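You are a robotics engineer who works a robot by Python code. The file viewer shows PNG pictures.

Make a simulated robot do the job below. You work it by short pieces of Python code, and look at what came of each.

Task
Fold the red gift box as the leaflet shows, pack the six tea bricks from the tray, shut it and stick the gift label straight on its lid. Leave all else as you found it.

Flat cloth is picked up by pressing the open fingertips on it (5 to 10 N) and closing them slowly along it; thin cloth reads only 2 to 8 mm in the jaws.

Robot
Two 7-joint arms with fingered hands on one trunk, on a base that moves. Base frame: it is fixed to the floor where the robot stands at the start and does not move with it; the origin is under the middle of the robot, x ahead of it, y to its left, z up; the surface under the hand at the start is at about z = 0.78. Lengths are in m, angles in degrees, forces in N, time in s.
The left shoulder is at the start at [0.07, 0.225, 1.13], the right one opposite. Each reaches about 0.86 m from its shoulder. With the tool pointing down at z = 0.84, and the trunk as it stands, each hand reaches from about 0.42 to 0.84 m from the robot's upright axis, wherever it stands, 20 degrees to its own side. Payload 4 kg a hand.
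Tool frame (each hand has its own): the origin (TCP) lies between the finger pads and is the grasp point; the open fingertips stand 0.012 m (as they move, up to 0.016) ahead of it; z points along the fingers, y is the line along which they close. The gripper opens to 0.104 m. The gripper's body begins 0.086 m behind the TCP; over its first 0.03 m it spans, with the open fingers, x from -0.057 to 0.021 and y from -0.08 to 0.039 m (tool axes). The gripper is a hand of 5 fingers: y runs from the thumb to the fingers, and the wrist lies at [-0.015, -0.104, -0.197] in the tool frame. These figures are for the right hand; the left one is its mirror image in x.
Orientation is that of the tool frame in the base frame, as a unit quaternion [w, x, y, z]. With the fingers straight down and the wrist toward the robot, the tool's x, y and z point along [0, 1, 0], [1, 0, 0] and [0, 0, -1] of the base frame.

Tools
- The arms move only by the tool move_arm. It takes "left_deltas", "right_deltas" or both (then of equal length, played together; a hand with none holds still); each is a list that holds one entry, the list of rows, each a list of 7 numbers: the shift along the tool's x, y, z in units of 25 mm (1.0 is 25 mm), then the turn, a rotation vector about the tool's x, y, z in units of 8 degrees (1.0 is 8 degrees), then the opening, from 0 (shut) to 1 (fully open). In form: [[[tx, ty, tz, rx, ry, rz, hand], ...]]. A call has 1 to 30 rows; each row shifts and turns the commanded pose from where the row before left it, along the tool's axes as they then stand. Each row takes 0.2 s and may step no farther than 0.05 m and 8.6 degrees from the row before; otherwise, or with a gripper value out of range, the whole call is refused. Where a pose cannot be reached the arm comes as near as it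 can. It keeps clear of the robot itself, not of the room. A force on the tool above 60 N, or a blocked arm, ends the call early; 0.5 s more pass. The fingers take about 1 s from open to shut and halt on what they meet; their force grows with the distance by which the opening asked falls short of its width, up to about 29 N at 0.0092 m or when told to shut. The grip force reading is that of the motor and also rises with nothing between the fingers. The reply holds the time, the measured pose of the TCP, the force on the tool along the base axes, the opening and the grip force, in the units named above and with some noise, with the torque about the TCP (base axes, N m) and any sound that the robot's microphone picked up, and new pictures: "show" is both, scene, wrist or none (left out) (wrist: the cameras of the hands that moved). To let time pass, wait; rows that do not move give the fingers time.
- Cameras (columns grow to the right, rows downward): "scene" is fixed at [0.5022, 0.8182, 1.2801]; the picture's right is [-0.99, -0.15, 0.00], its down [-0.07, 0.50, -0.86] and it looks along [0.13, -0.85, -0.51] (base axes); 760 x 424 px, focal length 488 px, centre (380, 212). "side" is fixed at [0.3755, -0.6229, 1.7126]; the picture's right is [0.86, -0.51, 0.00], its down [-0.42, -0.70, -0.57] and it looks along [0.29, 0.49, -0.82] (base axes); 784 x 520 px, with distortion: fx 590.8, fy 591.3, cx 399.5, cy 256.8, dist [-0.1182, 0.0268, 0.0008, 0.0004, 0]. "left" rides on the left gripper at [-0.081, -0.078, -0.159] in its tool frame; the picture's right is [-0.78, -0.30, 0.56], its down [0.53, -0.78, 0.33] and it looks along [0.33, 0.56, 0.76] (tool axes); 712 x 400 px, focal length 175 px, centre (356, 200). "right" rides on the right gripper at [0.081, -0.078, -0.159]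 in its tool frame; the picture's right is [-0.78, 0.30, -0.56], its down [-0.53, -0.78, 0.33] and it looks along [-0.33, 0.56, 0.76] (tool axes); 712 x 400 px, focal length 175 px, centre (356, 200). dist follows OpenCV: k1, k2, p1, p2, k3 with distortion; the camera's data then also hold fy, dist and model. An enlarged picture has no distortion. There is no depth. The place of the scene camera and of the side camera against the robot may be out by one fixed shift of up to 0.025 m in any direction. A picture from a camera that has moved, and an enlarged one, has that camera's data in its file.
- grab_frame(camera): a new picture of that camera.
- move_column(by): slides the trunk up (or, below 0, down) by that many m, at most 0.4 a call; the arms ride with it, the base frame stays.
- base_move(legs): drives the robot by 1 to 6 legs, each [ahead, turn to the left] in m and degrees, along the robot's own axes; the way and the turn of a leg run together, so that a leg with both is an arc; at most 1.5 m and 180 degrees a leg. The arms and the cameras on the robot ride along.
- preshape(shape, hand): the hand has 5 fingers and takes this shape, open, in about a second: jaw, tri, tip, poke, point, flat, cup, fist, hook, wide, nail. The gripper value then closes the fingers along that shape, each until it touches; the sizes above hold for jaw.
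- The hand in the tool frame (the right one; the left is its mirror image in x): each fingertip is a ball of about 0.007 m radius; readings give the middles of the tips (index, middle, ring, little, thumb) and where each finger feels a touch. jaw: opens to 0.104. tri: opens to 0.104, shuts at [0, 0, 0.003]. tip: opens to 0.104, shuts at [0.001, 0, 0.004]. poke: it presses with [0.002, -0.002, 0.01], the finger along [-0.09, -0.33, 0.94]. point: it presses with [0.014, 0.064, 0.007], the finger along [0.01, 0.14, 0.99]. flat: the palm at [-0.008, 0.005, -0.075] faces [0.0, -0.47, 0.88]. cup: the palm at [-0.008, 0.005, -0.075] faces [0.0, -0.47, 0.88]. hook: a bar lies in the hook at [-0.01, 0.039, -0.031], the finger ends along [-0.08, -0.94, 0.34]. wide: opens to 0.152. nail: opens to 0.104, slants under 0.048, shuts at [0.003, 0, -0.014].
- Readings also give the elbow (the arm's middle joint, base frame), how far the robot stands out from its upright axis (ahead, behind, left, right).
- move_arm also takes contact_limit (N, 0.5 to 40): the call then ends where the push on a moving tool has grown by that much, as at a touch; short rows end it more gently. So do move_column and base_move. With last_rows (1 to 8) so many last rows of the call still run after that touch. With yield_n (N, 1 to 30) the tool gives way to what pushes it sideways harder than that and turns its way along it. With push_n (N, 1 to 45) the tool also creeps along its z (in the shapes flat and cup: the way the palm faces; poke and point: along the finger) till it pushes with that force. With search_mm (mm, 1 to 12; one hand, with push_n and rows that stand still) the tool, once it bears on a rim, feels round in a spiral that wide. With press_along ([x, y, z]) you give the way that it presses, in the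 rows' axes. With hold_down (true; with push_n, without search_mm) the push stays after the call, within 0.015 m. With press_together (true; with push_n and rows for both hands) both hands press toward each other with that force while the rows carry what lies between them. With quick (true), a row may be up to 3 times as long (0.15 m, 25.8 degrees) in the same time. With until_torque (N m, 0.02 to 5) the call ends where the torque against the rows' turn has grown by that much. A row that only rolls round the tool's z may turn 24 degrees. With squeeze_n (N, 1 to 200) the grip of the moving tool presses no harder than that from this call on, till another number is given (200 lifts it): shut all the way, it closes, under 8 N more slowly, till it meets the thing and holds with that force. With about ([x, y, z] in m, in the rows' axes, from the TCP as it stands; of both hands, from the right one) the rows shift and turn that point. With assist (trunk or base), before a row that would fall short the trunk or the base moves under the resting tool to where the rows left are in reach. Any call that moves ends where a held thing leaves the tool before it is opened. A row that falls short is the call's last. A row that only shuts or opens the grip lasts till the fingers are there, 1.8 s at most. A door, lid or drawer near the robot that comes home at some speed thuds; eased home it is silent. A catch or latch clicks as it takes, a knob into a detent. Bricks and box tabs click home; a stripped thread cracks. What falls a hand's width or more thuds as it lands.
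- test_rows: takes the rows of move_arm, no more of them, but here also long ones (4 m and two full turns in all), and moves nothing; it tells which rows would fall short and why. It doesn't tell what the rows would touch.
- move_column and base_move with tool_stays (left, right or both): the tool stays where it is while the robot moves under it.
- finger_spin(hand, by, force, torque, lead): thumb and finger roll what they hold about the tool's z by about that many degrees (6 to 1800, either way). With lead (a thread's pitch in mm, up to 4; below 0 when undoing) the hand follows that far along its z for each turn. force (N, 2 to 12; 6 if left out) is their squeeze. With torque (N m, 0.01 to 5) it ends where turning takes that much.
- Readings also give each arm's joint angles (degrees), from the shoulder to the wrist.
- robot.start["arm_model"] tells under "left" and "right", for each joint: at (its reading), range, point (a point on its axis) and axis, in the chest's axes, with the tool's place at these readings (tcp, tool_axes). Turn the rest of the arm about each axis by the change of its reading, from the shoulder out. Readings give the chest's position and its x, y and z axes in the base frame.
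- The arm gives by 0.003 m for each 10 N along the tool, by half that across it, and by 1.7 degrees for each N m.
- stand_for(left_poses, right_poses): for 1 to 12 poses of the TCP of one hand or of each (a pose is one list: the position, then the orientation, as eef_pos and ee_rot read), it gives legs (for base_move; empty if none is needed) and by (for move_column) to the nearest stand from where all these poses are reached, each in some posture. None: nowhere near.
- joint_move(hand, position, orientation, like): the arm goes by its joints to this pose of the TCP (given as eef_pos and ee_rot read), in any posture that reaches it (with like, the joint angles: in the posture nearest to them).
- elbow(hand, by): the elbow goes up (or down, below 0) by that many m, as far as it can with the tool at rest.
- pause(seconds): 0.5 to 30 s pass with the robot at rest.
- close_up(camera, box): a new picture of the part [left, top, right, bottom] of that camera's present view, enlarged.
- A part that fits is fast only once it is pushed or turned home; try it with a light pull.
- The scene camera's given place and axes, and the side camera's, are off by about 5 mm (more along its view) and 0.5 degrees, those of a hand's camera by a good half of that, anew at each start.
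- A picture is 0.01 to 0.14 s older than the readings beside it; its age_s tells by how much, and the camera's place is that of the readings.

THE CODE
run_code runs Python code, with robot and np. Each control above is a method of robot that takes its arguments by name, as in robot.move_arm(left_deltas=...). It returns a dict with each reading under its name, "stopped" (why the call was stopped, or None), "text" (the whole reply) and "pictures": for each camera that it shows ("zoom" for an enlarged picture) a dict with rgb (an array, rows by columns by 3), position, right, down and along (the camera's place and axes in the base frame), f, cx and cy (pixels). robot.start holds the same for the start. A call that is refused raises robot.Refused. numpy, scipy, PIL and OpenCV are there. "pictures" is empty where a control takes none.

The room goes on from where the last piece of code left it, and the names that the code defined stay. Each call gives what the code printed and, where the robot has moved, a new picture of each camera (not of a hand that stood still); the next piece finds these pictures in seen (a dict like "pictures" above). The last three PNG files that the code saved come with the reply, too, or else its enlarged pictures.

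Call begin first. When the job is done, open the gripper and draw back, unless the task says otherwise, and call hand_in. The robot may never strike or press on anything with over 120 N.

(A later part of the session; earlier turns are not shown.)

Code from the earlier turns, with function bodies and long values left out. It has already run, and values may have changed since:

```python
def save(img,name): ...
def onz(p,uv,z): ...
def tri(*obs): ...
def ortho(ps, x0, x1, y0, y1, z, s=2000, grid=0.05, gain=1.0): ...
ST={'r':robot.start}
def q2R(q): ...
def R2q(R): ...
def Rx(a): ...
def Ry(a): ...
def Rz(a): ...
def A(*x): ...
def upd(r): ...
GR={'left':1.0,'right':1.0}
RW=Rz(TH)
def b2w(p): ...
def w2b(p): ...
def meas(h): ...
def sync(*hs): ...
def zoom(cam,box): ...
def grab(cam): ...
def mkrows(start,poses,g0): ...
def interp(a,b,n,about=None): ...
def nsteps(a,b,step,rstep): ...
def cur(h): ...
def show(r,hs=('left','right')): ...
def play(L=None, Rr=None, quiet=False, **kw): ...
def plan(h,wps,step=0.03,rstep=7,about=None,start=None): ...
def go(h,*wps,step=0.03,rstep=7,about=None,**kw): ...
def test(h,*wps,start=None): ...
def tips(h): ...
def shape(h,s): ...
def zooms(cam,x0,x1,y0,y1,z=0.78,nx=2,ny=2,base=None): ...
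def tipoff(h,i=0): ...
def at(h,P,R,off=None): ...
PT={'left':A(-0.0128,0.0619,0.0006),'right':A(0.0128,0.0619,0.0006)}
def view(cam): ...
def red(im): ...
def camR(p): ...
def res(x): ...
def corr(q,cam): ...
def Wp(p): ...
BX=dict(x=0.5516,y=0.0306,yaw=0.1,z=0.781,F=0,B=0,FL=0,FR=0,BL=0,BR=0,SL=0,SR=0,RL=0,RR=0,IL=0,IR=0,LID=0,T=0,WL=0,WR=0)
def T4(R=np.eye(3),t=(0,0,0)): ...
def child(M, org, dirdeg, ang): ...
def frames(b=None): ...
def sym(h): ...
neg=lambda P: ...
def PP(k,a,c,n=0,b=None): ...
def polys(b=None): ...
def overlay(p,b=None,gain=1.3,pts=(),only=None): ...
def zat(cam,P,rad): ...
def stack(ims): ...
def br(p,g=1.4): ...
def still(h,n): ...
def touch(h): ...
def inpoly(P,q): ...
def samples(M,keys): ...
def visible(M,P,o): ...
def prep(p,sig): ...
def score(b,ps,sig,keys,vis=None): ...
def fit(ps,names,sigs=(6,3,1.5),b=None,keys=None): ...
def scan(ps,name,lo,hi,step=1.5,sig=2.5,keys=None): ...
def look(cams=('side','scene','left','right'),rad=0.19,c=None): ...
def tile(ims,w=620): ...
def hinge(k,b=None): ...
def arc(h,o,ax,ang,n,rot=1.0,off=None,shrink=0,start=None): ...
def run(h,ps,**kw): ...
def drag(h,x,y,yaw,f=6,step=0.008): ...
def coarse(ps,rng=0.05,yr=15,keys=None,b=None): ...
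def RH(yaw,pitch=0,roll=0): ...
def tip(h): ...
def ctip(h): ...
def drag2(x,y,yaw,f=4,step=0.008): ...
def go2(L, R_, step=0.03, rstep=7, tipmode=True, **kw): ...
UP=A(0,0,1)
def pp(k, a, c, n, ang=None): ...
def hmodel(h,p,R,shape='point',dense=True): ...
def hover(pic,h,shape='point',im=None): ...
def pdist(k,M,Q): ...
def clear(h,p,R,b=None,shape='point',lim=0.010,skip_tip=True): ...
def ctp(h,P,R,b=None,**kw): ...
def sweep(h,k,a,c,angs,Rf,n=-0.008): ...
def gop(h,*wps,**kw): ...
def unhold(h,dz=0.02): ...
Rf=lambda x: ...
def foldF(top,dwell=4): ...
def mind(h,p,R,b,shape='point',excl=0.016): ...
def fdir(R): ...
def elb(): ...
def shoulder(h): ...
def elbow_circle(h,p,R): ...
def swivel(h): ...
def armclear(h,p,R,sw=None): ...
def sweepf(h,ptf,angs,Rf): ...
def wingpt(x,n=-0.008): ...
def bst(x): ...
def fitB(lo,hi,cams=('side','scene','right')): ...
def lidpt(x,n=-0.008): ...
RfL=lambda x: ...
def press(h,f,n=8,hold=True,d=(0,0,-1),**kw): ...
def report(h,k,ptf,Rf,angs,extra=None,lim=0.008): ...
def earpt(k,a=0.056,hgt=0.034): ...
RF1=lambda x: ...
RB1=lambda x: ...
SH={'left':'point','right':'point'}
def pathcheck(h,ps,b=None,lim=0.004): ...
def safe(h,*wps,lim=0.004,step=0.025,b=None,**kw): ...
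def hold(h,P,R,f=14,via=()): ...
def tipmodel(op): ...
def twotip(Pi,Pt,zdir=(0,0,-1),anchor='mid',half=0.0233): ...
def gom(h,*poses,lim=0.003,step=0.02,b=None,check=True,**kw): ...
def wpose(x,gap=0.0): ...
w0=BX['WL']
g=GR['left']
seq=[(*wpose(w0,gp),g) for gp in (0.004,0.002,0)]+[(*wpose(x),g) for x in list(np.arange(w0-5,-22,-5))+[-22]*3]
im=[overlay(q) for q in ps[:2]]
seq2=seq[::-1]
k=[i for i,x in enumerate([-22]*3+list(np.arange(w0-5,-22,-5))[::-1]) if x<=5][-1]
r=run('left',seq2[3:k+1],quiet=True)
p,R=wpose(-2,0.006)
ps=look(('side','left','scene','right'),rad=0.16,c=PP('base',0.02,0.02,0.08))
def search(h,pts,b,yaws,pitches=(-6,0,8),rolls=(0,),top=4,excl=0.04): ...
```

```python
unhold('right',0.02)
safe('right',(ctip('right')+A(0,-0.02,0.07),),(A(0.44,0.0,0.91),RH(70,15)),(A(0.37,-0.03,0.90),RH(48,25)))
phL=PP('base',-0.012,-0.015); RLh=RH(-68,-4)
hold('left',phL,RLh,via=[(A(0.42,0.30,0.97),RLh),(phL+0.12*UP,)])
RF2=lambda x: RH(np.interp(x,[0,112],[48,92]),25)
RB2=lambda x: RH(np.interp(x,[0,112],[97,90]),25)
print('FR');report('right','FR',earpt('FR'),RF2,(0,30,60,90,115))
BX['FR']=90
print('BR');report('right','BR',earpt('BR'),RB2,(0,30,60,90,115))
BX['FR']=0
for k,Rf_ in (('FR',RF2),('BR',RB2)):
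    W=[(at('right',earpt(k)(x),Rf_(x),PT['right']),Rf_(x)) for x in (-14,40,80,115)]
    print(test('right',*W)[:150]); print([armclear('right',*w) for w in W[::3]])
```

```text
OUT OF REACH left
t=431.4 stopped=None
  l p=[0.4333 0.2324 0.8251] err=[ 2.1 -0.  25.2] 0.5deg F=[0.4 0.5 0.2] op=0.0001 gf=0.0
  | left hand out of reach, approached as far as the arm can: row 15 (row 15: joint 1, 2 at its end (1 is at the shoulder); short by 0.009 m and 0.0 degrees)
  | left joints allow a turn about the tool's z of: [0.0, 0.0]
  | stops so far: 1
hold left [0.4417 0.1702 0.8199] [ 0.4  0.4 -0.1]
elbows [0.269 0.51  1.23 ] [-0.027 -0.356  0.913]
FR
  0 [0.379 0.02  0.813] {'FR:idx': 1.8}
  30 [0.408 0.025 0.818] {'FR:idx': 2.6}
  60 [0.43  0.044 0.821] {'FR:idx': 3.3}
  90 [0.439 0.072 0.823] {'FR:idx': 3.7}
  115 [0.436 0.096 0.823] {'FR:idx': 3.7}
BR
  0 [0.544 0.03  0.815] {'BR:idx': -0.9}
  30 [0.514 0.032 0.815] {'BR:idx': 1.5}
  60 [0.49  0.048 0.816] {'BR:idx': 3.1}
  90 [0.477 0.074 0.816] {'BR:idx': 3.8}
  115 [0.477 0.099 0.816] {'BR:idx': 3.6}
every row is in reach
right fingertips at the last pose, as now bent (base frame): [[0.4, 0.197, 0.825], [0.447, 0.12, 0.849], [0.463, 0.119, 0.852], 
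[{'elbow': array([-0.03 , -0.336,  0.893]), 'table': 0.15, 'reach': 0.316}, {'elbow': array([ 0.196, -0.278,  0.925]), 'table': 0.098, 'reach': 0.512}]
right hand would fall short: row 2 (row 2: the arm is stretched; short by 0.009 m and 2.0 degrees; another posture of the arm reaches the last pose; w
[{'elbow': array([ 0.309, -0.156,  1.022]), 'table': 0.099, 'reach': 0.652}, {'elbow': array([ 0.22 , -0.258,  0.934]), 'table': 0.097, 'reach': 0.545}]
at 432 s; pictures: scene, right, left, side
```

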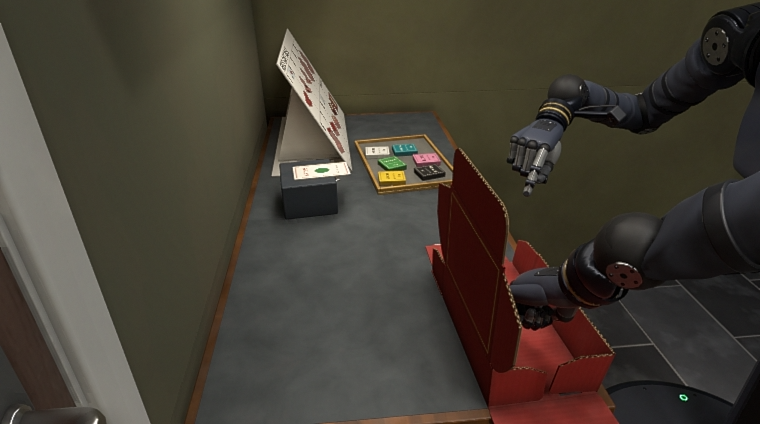

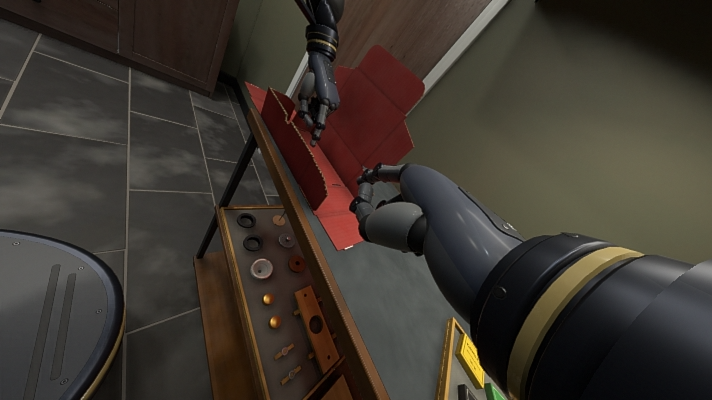

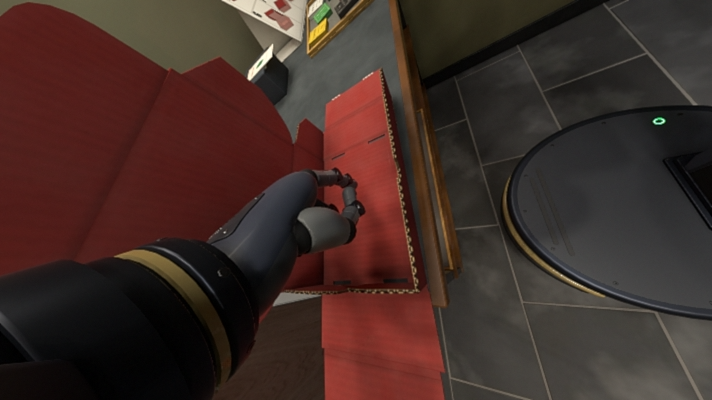

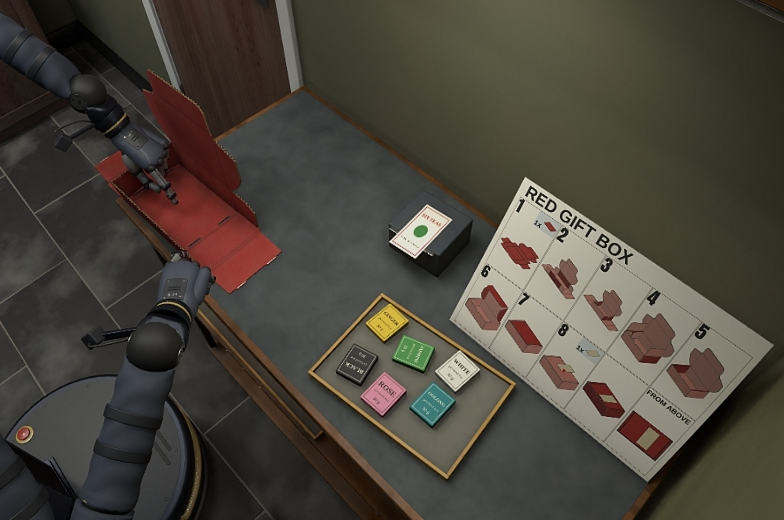

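```python
print(ST['r']['left_joint angles'])
sync('left'); safe('left',(ctip('left')+A(0,0,0.10),),(A(0.40,0.27,0.97),)); sync('left'); print(ST['r']['left_joint angles']); elb()
r=upd(robot.elbow(hand='left',by=-0.25)); show(r,('left',)); print(r['left_joint angles']); elb()
```

```text
[-65.9, 147.0, 36.6, 104.9, -55.0, 16.4, 150.9]
[-39.8, 123.5, 35.6, 115.2, -50.2, 42.6, 144.2]
elbows [0.138 0.609 1.271] [-0.027 -0.359  0.916]
t=435.4 stopped=None
  l p=[0.3895 0.3324 0.9726] err=[ 0.7  3.2 -0.4] 0.3deg F=[-0.3 -0.3  0.7] op=0.0001 gf=0.1
  | left hand out of reach, approached as far as the arm can: row 1
  | stops so far: 1
[-66.1, 113.8, 70.1, 115.0, -67.3, 57.1, 155.5]
elbows [0.145 0.636 1.187] [-0.027 -0.359  0.916]
at 435 s; pictures: scene, left, side
```

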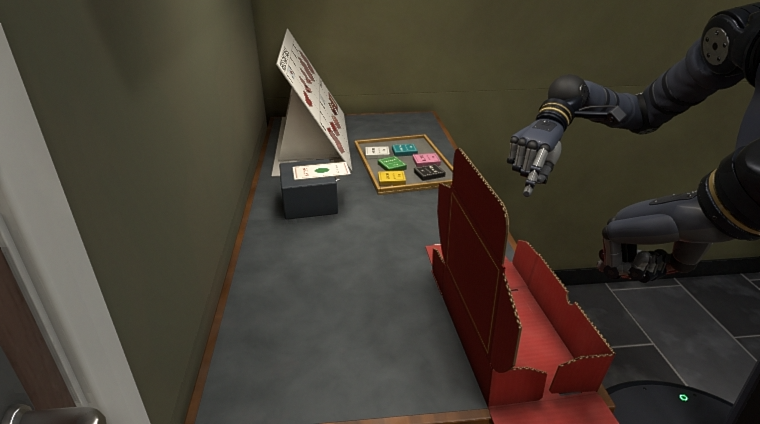

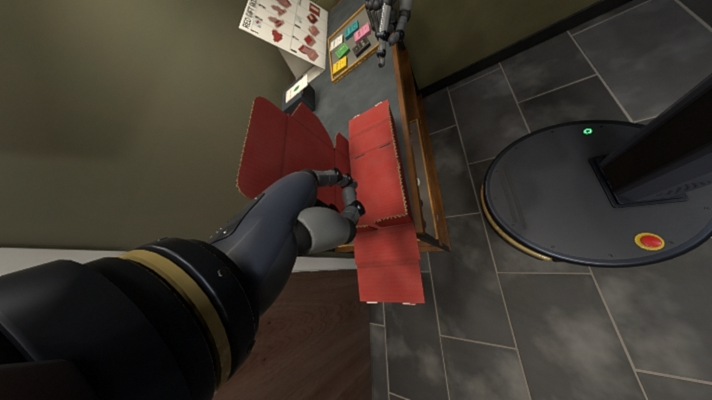

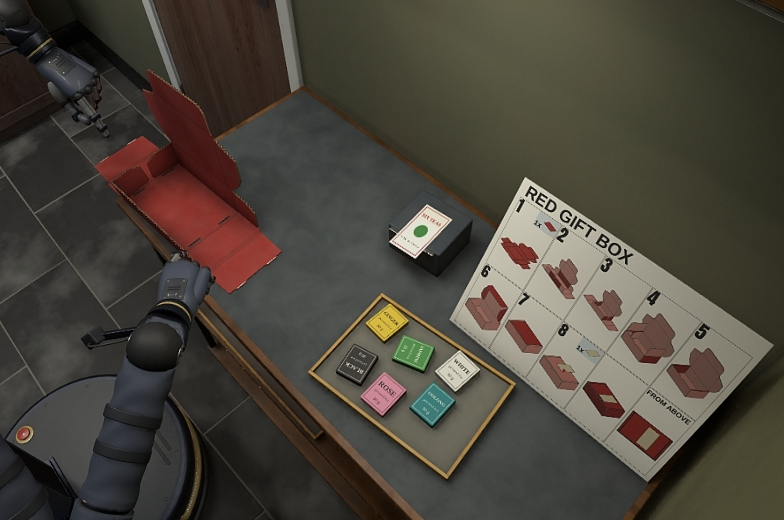

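```python
sync('left'); safe('left',(A(0.42,0.52,0.98),RH(-40,5))); sync('left'); print(ST['r']['left_joint angles']); elb()
def jmove(h,p,R,like):
    r=upd(robot.joint_move(hand=h,position=[float(v) for v in w2b(p)],orientation=R2q(RW@R),like=like)); sync(h); show(r,(h,)); print(r[h+'_joint angles']); elb(); return r
Rn=RH(-40,5)
try: jmove('left',at('left',A(0.44,0.50,0.96),Rn,PT['left']),Rn,[40,45,-25,105,70,-85,0])
except robot.Refused as e: print('refused',e)
```

```text
[-41.8, 82.4, 53.0, 102.2, -69.7, 67.0, 143.8]
elbows [-0.006  0.67   1.101] [-0.027 -0.359  0.916]
t=443.4 stopped=None
  l p=[0.4018 0.5503 0.9541] err=[0. 0. 0.] 0.0deg F=[ 0.7  1.5 -0.2] op=0.0001 gf=0.1
  | stops so far: 1
[2.1, 72.0, 16.5, 102.1, 97.3, -75.1, -31.5]
elbows [0.029 0.657 1.035] [-0.027 -0.357  0.915]
at 443 s; pictures: scene, left, side
```

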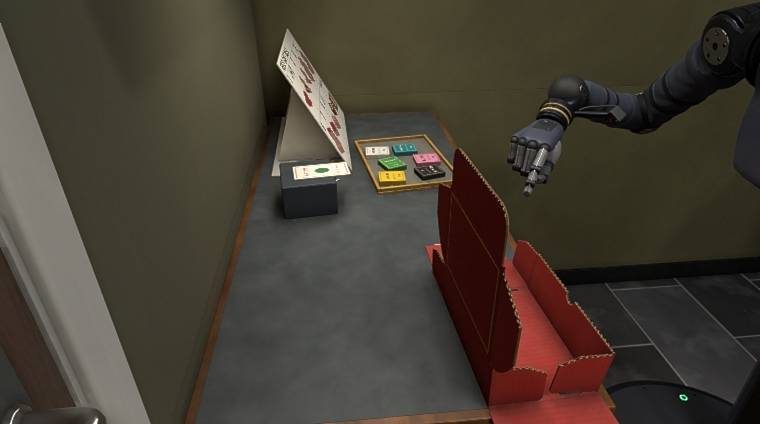

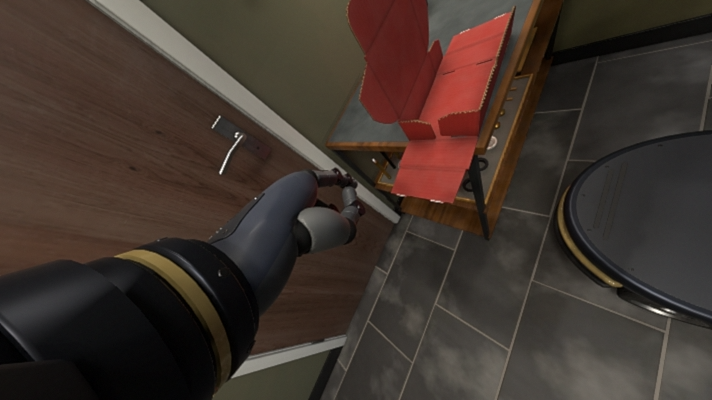

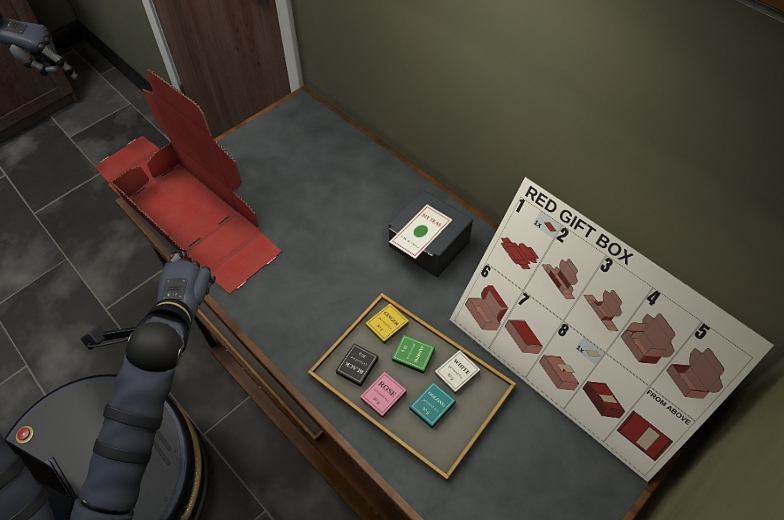

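```python
r=upd(robot.base_move(legs=[[0.045,0]])); sync(); print(b2w([*r['robot x, y, heading'][:2],0]),tip('left'),tip('right'))
safe('left',(A(0.44,0.42,0.93),RH(-60,0)),(A(0.44,0.25,0.91),RLh),(phL+0.12*UP,)); print(ST['r']['left_joint angles'])
hold('left',phL,RLh); print(ST['r']['left_joint angles'])
def foldear(h,k,Rf_,top,via,wall,out):
    f=earpt(k)
    safe(h,*via,(f(-14),))
    r=run(h,sweepf(h,f,list(range(-8,top,6))+[top]*3,Rf_))
    BX[k]=top-3;c=PP('base',0,0.1 if k[1]=='L' else -0.1,0.035)
    ps=look(('side','right','left'),rad=0.10,c=c); scan(ps,k,90,130); fit(ps,[wall,k],sigs=(3,1.5))
    r=upd(robot.pause(seconds=12))
    r=run(h,sweepf(h,f,list(range(top-6,60,-8)),Rf_),quiet=True)
    gop(h,(ctip(h)+out,),quiet=True)
    ps=look(('side','right','left','scene'),rad=0.11,c=c); scan(ps,k,60,120); fit(ps,['x','y','yaw','F','B',k],sigs=(3,1.5))
    save(tile([overlay(p) for p in ps]),'a.png')
f=earpt('FR')
foldear('right','FR',RF2,113,[(A(0.36,-0.01,0.88),RF2(0)),(f(-25)+A(-0.01,-0.01,0.003),)],'F',A(0,-0.05,0.01))
```

```text
[-0.0245  0.1183  0.    ] [0.4854 0.498  0.9591] [ 0.4176 -0.0277  0.902 ]
[45.3, 38.4, -37.3, 118.4, 71.7, -89.2, -9.3]
hold left [0.4409 0.1689 0.7881] [-3.1  5.7 13.9]
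elbows [0.197 0.541 0.916] [ 0.021 -0.359  0.913]
[31.6, 39.8, -41.3, 112.8, 63.4, -73.6, -19.6]
t=459.8 stopped=None
  r p=[0.4481 0.0372 0.7966] err=[-3.3 -1.3 -0.4] 0.4deg F=[ 0.5 -0.9  1.3] op=0.0958 gf=0.1
  | left_mean force: [-1.63, 2.1, 14.37]
  | left_still pressing with: 14
  | left_touch: [[-0.0161, 0.0677, 0.0048], -, -, -, -]
  | right_mean force: [0.65, -0.63, 0.1]
  | right_touch: [[0.0177, 0.0683, 0.0047], -, -, -, -]
  | right joints allow a turn about the tool's z of: [140.0, -130.0]
  | stops so far: 1
{'F': 85.6, 'FR': 118.2}
{'x': 0.4525, 'y': 0.1847, 'yaw': 3.6, 'F': 85.3, 'B': 88.4, 'FR': 94.8}
at 475 s; pictures: scene, right, left, side, a.png
```

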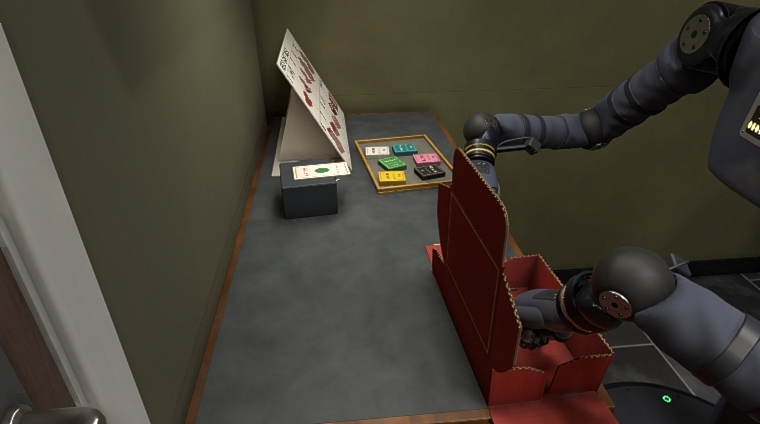

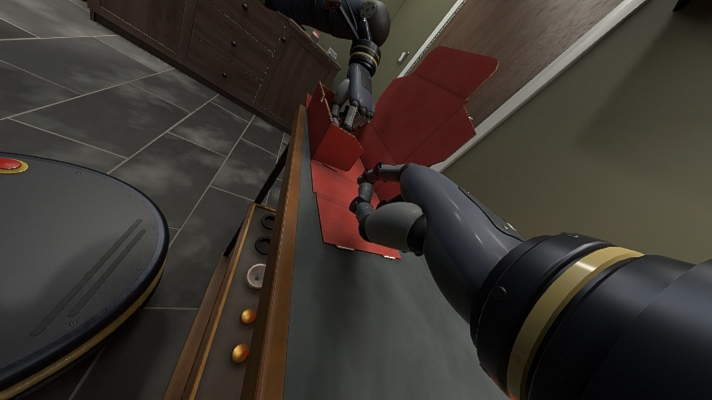

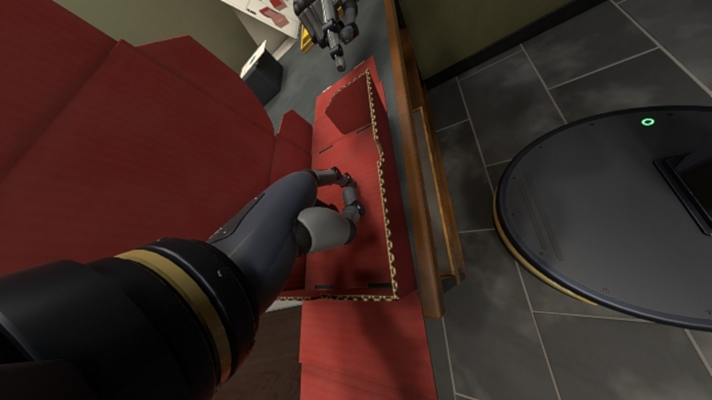

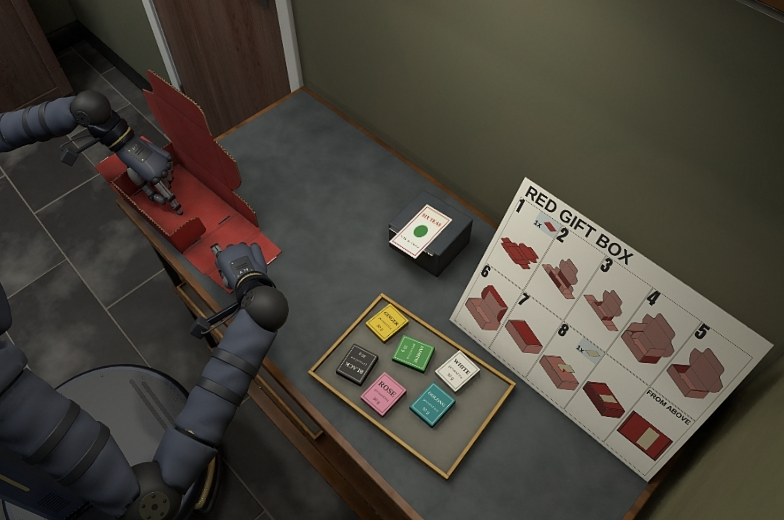

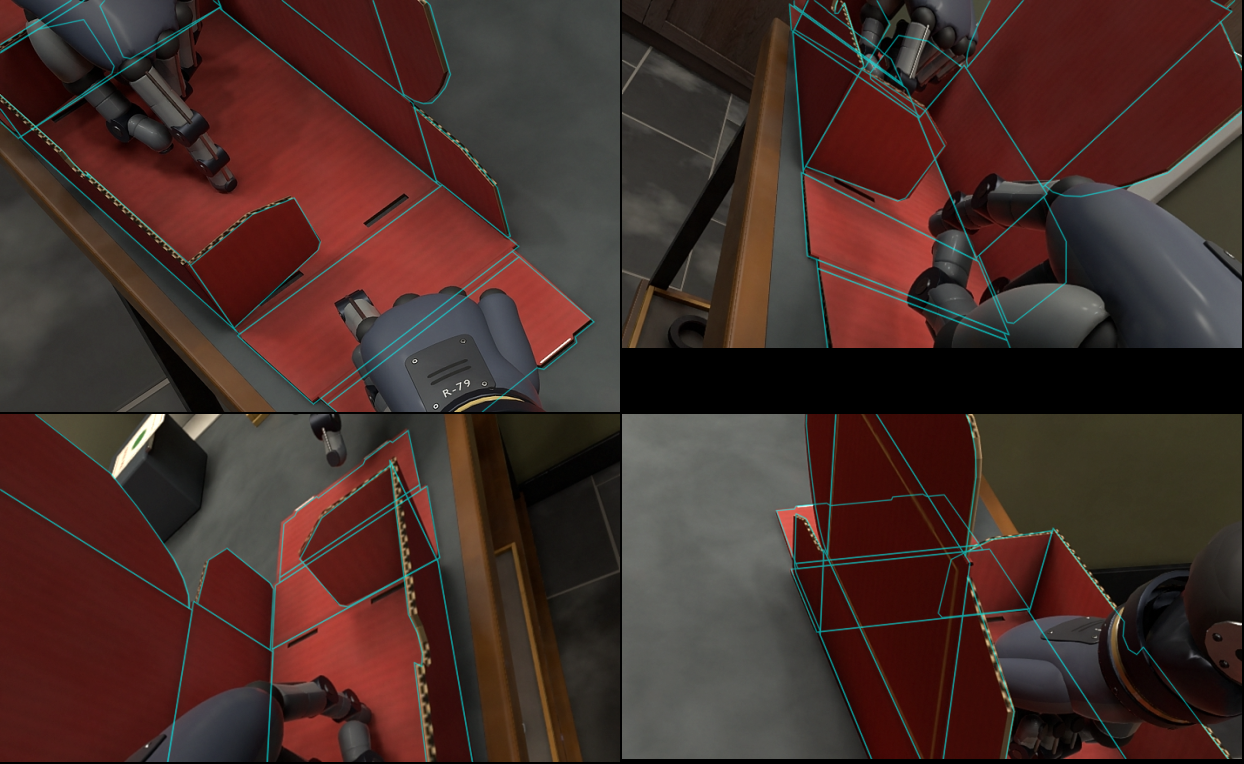

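```python
f=earpt('BR')
W=[(at('right',f(x),RB2(x),PT['right']),RB2(x)) for x in (-14,40,80,112)]
print(test('right',*W)[:150]); print([armclear('right',*w) for w in W[::3]])
foldear('right','BR',RB2,111,[(A(0.47,-0.03,0.83),RB2(0)),(A(0.555,-0.025,0.82),)],'B',A(0,-0.06,0.015))
```

```text
every row is in reach
right fingertips at the last pose, as now bent (base frame): [[0.436, 0.203, 0.819], [0.48, 0.124, 0.842], [0.496, 0.123, 0.845]
[{'elbow': array([ 0.307, -0.224,  0.968]), 'table': 0.098, 'reach': 0.611}, {'elbow': array([ 0.225, -0.276,  0.912]), 'table': 0.085, 'reach': 0.504}]
t=482.2 stopped=None
  r p=[0.4859 0.0351 0.7912] err=[-2.5 -2.1  0.3] 0.5deg F=[-0.6 -0.3  0.7] op=0.0958 gf=0.0
  | left_mean force: [-1.82, 2.13, 14.25]
  | left_still pressing with: 14
  | left_touch: [[-0.0158, 0.0665, 0.0049], -, -, -, -]
  | right_mean force: [-0.17, -0.74, -0.06]
  | right_touch: [[0.0108, 0.069, 0.0054], -, -, -, -]
  | right joints allow a turn about the tool's z of: [150.0, -120.0]
  | stops so far: 1
{'B': 90.4, 'BR': 113.5}
{'x': 0.4528, 'y': 0.1848, 'yaw': 3.6, 'F': 85.2, 'B': 87.8, 'BR': 87.1}
at 497 s; pictures: scene, right, left, side, a.png
```

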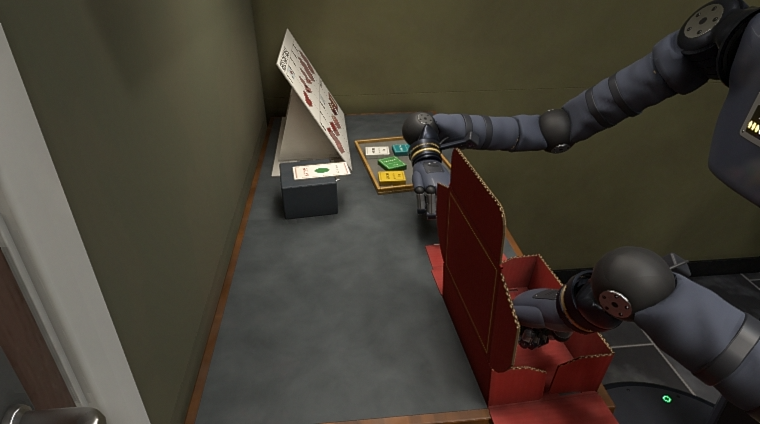

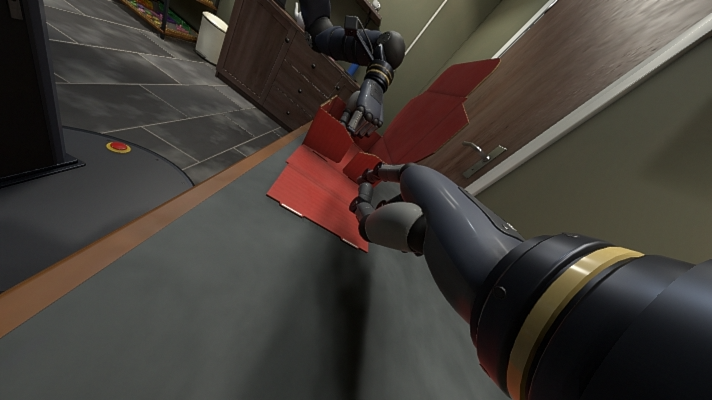

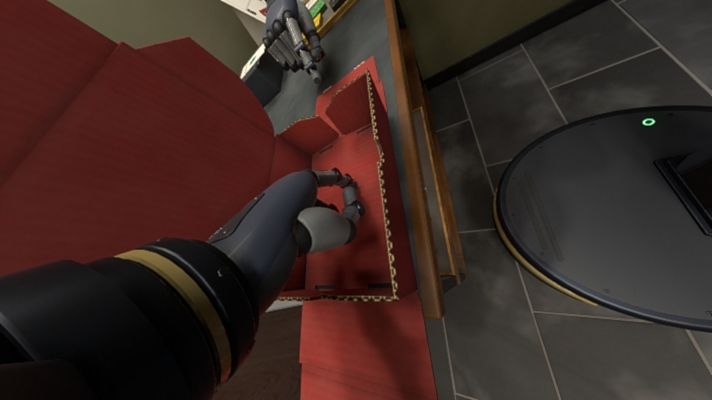

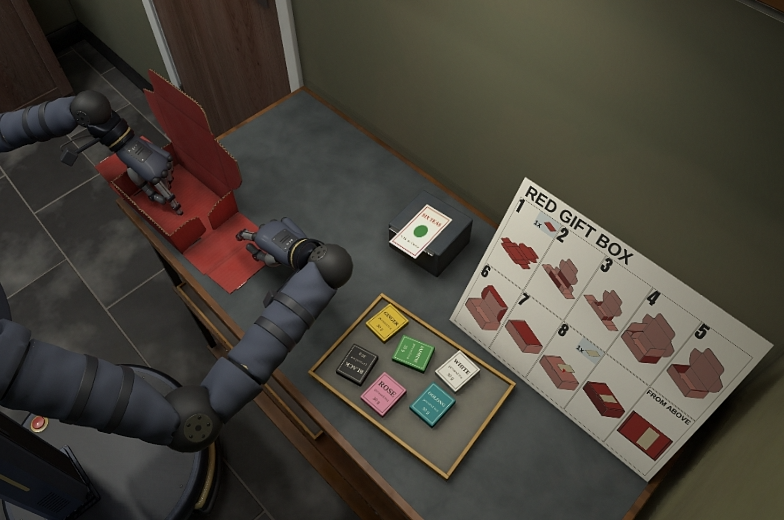

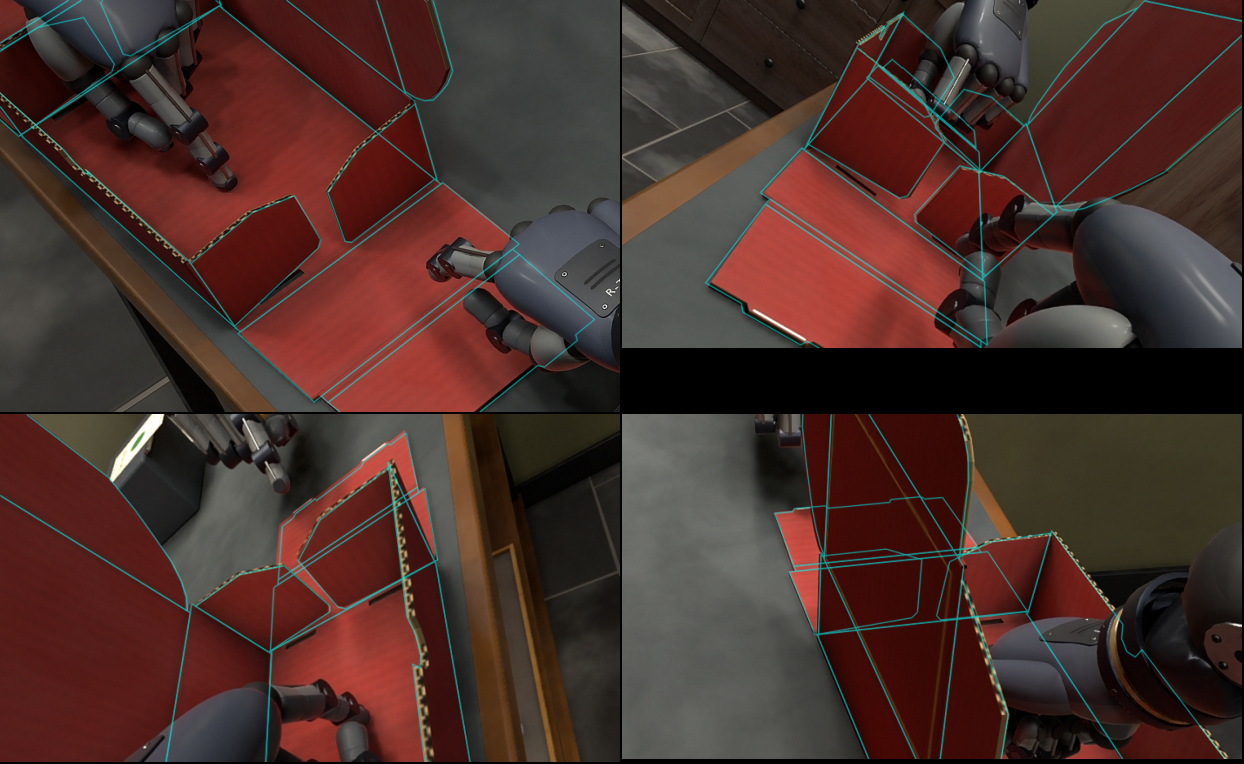

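```python
unhold('left',0.02)
safe('left',(ctip('left')+0.10*UP,),(A(0.44,0.40,0.91),RH(-68,20)),(A(0.43,0.50,0.86),RH(-70,45)))
phR=PP('base',-0.012,-0.008); RRh=RH(74,-4)
search('right',[(-0.012,-0.008),(-0.012,0.01)],BX,(66,74,82))
sync('right')
safe('right',(ctip('right')+A(-0.01,-0.02,0.09),RH(80,10)),(phR+0.13*UP,RRh))
hold('right',phR,RRh)
def sidest(k,t):
    # t: total turn of the inner wall in the world; below 110 the outer wall rises, then the rim rolls
    psi=np.interp(t,[0,25,110,270],[0,12,20,180]); al=min(t-psi,90) if t>0 else t
    return {**BX,'S'+k:al,'R'+k:psi/2,'I'+k:psi/2}
def sidept(k,a=0.051,c=0.0): return lambda t,n=-0.008: PP('I'+k,a,c,n,sidest(k,t))
fL=sidept('L'); RS=lambda t: RH(np.interp(t,[0,60],[-72,-80]),np.interp(t,[0,50,110,200],[52,48,25,-4]))
ts=(-10,10,30,60,90,110,140,170,200)
for t in ts: print(t,fL(t).round(3),ctp('left',fL(t),RS(t),sidest('L',max(t,0)),lim=0.012))
W=[(at('left',fL(-10)+A(-0.01,0.04,0),RS(0),PT['left']),RS(0))]+[(at('left',fL(t),RS(t),PT['left']),RS(t)) for t in ts]
print(test('left',*W)[:300])
```

```text
-0.012 -0.008 [(10.9, 66.0, -6.0, 0.0), (8.1, 74.0, -6.0, 0.0), (5.5, 82.0, -6.0, 0.0), (4.3, 66.0, 0.0, 0.0)]
-0.012 0.01 [(24.6, 74.0, -6.0, 0.0), (21.8, 82.0, -6.0, 0.0), (15.2, 74.0, 0.0, 0.0), (14.9, 66.0, -6.0, 0.0)]
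hold right [0.4391 0.1765 0.7891] [-2.7 -5.9 14.1]
elbows [0.106 0.594 0.926] [ 0.255 -0.228  0.904]
-10 [0.438 0.415 0.751] {'IL:idx': 7.3}
10 [0.438 0.418 0.789] {'IL:idx': -6.4}
30 [0.439 0.411 0.823] {'IL:idx': -1.5}
60 [0.441 0.377 0.874] {'IL:idx': 2.5}
90 [0.444 0.323 0.903] {'IL:idx': 4.6}
110 [0.447 0.282 0.906] {'IL:idx': 5.7}
140 [0.448 0.256 0.894] {'IL:idx': 6.9}
170 [0.449 0.24  0.871] {'IL:idx': 7.3, 'WL:lit': 11.7}
200 [0.449 0.237 0.843] {'IL:idx': 6.6, 'LID:palm': 8.8, 'WL:palm': 8.8}
every row is in reach
left fingertips at the last pose, as now bent (base frame): [[0.38, 0.337, 0.843], [0.375, 0.406, 0.906], [0.389, 0.413, 0.91], [0.4, 0.418, 0.915], [0.364, 0.362, 0.872]]
at 510 s; pictures: scene, right, left, side
```

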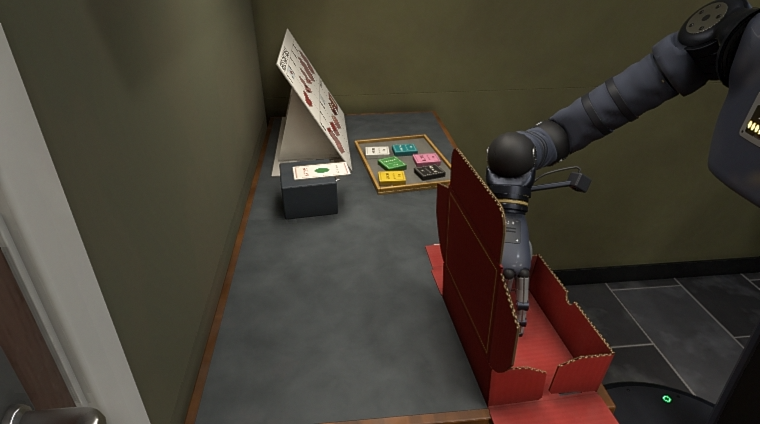

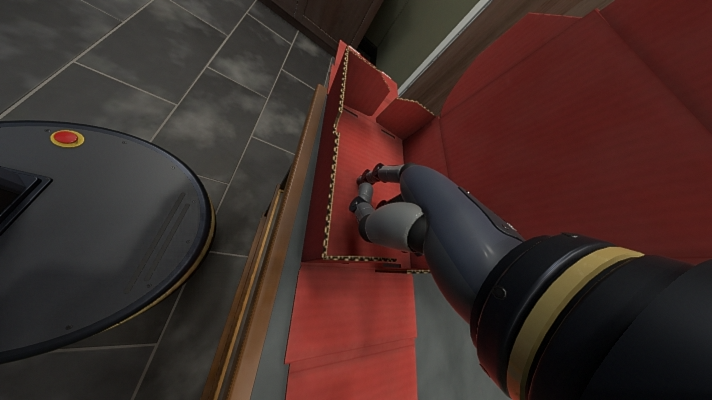

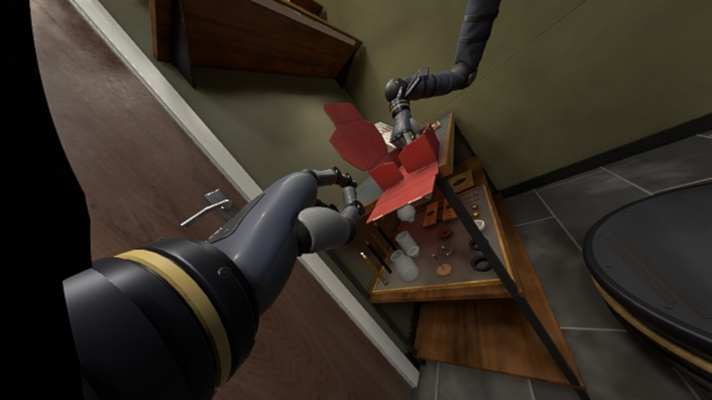

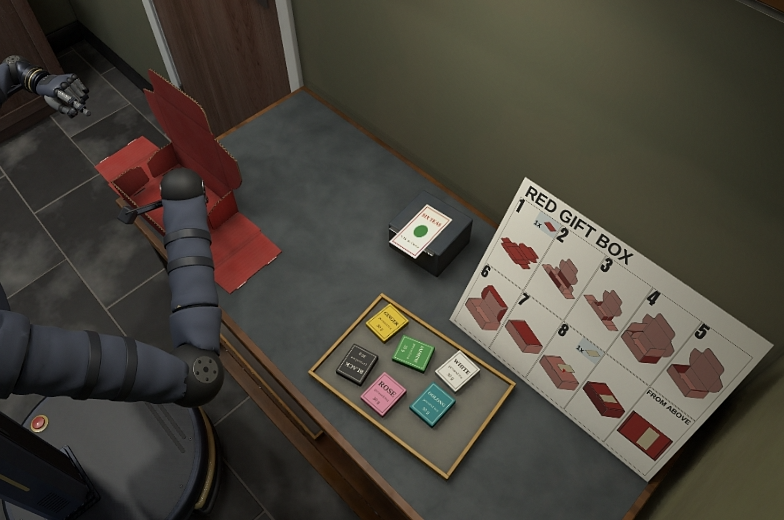

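```python
safe('left',(fL(-10)+A(-0.01,0.05,0),RS(0)),(fL(-10),),lim=0.003)
r=run('left',sweepf('left',fL,list(range(-6,96,4))+[96]*3,RS))
BX.update(sidest('L',96))
def fitside(k,cams=('side','right','left','scene'),wide=True):
    ps=look(cams,rad=0.11,c=PP('base',0,0.11 if k=='L' else -0.11,0.06))
    if wide:
        scan(ps,'S'+k,BX['S'+k]-30,min(BX['S'+k]+30,93),keys=['S'+k])
        best=max(np.arange(-10,185,3),key=lambda s:score({**BX,'R'+k:s/2,'I'+k:s/2},ps,2.5,['I'+k])); BX['R'+k]=BX['I'+k]=best/2
    fit(ps,['x','y','yaw','S'+k,'R'+k,'I'+k],sigs=(3,1.5)); return ps
ps=fitside('L'); save(tile([overlay(p) for p in ps]),'a.png')
```

```text
t=518.9 stopped=None
  l p=[0.4484 0.365  0.8753] err=[ 0.3 -0.8  0.8] 0.3deg F=[-0.9  1.1  0. ] op=0.0000 gf=0.2
  | left_mean force: [-0.23, 0.67, -0.05]
  | left_touch: [[-0.019, 0.0705, 0.0048], -, -, -, -]
  | right_mean force: [-0.3, -3.18, 13.57]
  | right_still pressing with: 14
  | right_touch: [[0.0141, 0.0668, 0.0058], -, -, -, -]
  | left joints allow a turn about the tool's z of: [130.0, -200.0]
  | stops so far: 1
{'x': 0.4531, 'y': 0.1852, 'yaw': 3.8, 'SL': 95.0, 'RL': -4.7, 'IL': -8.6}
at 519 s; pictures: scene, left, side, a.png
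```

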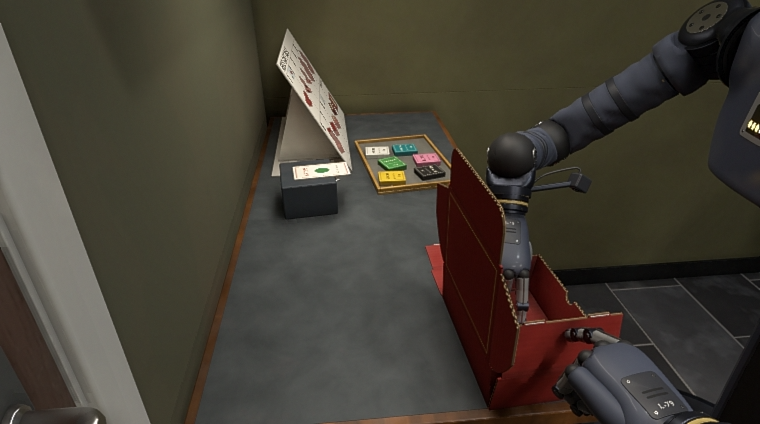

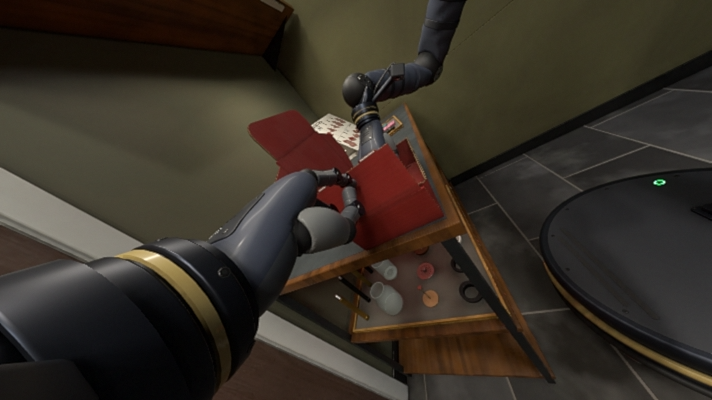

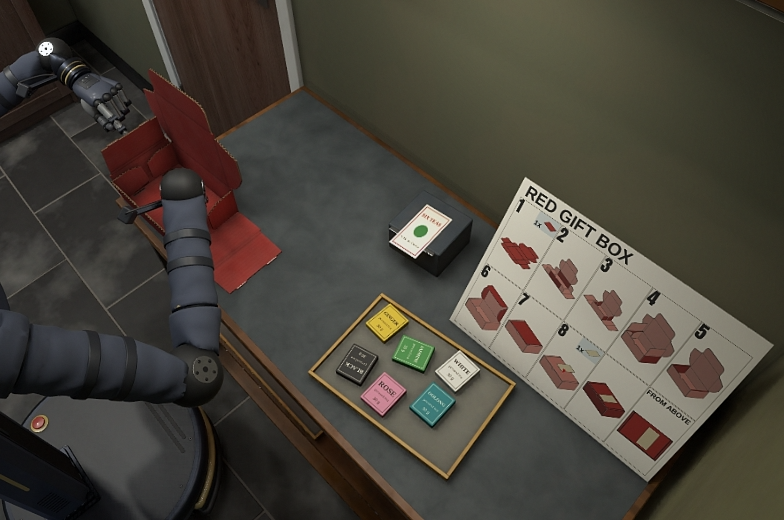

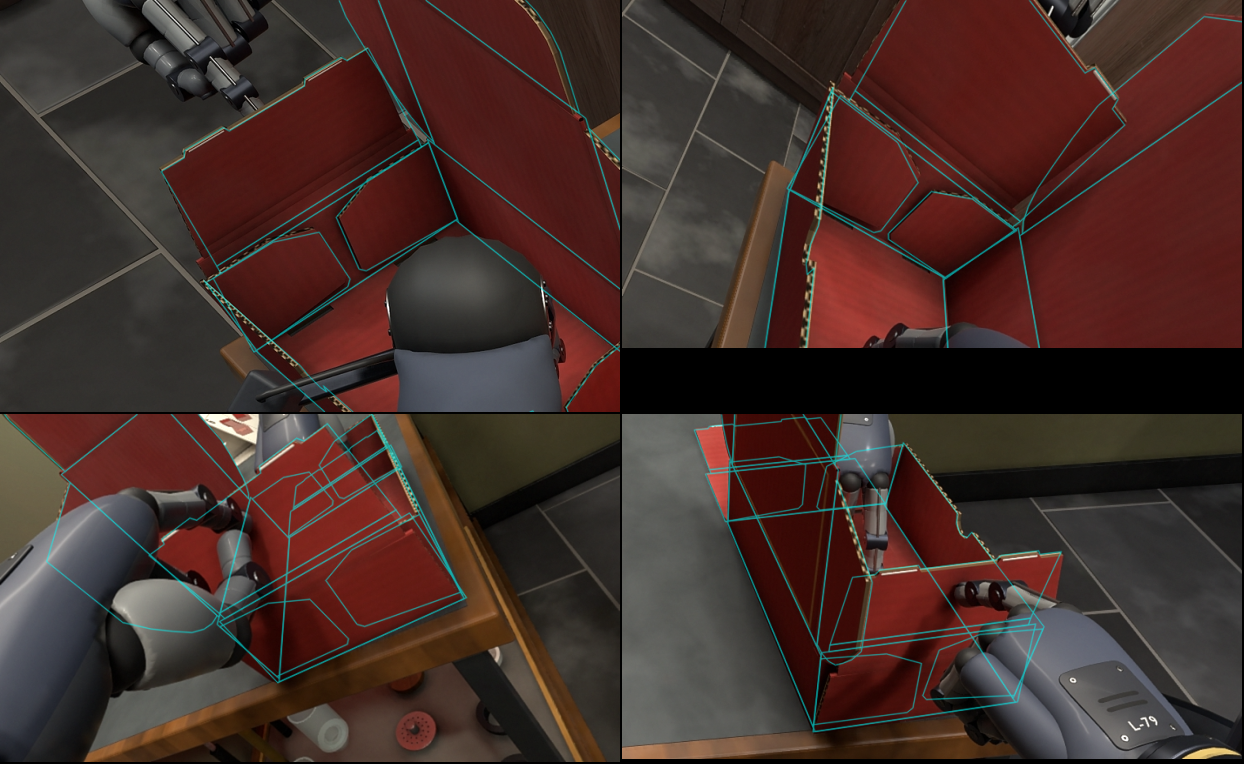

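```python
def fitside(k,cams=('side','right','left','scene'),Sr=(50,93),Pr=(0,186),ps=None):
    ps=ps or look(cams,rad=0.11,c=PP('base',0,0.11 if k=='L' else -0.11,0.06))
    best=max(((s,q) for s in np.arange(Sr[0],Sr[1],3) for q in np.arange(Pr[0],Pr[1],4)),key=lambda z:score({**BX,'S'+k:z[0],'R'+k:z[1]/2,'I'+k:z[1]/2},ps,3,['I'+k,'R'+k]))
    BX.update({'S'+k:float(best[0]),'R'+k:best[1]/2,'I'+k:best[1]/2})
    fit(ps,['S'+k,'R'+k,'I'+k],sigs=(2.5,1.5),keys=['I'+k,'R'+k,'S'+k]); fit(ps,['x','y','yaw','F','B'],sigs=(1.5,)); return ps
fitside('L',ps=ps,Sr=(70,93),Pr=(0,40))
r=run('left',sweepf('left',fL,list(range(100,151,5))+[150]*3,RS))
ps=fitside('L',Sr=(78,93),Pr=(40,90)); im=[overlay(p) for p in ps[:2]]
r=run('left',sweepf('left',fL,list(range(155,201,5))+[200]*3,RS))
ps=fitside('L',Sr=(70,93),Pr=(90,140)); save(tile(im+[overlay(p) for p in ps]),'a.png')
```

```text
{'SL': 81.1, 'RL': 6.2, 'IL': 8.5}
{'x': 0.4532, 'y': 0.1853, 'yaw': 3.7, 'F': 85.6, 'B': 88.0}
t=522.2 stopped=None
  l p=[0.4507 0.3123 0.8741] err=[-0.3  0.2 -0.5] 0.2deg F=[-1.3  0.7  0.9] op=0.0000 gf=0.0
  | left_mean force: [-0.67, 1.44, 0.88]
  | left_touch: [[-0.0195, 0.0682, 0.0056], -, -, -, -]
  | right_mean force: [-0.46, -2.55, 13.45]
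  | right_still pressing with: 14
  | right_touch: [[0.0159, 0.0682, 0.0054], -, -, -, -]
  | left joints allow a turn about the tool's z of: [150.0, -180.0]
  | stops so far: 1
{'SL': 89.0, 'RL': 39.2, 'IL': 20.7}
{'x': 0.4529, 'y': 0.1856, 'yaw': 3.7, 'F': 85.7, 'B': 87.7}
t=525.3 stopped=None
  l p=[0.4505 0.3007 0.8482] err=[-0.9 -0.5  0.4] 0.4deg F=[ 0.  -0.7  1.5] op=0.0961 gf=0.1
  | left_mean force: [-0.13, -0.06, 2.05]
  | left_touch: [[-0.0125, 0.0606, 0.0062], -, -, -, -]
  | right_mean force: [-0.04, -2.45, 13.66]
  | right_still pressing with: 14
  | right_touch: [[0.0164, 0.0677, 0.0047], -, -, -, -]
  | left joints allow a turn about the tool's z of: [160.0, -100.0]
  | stops so far: 1
{'SL': 89.7, 'RL': 46.0, 'IL': 61.6}
{'x': 0.4531, 'y': 0.186, 'yaw': 3.6, 'F': 86.3, 'B': 87.8}
at 525 s; pictures: scene, left, side, a.png
```

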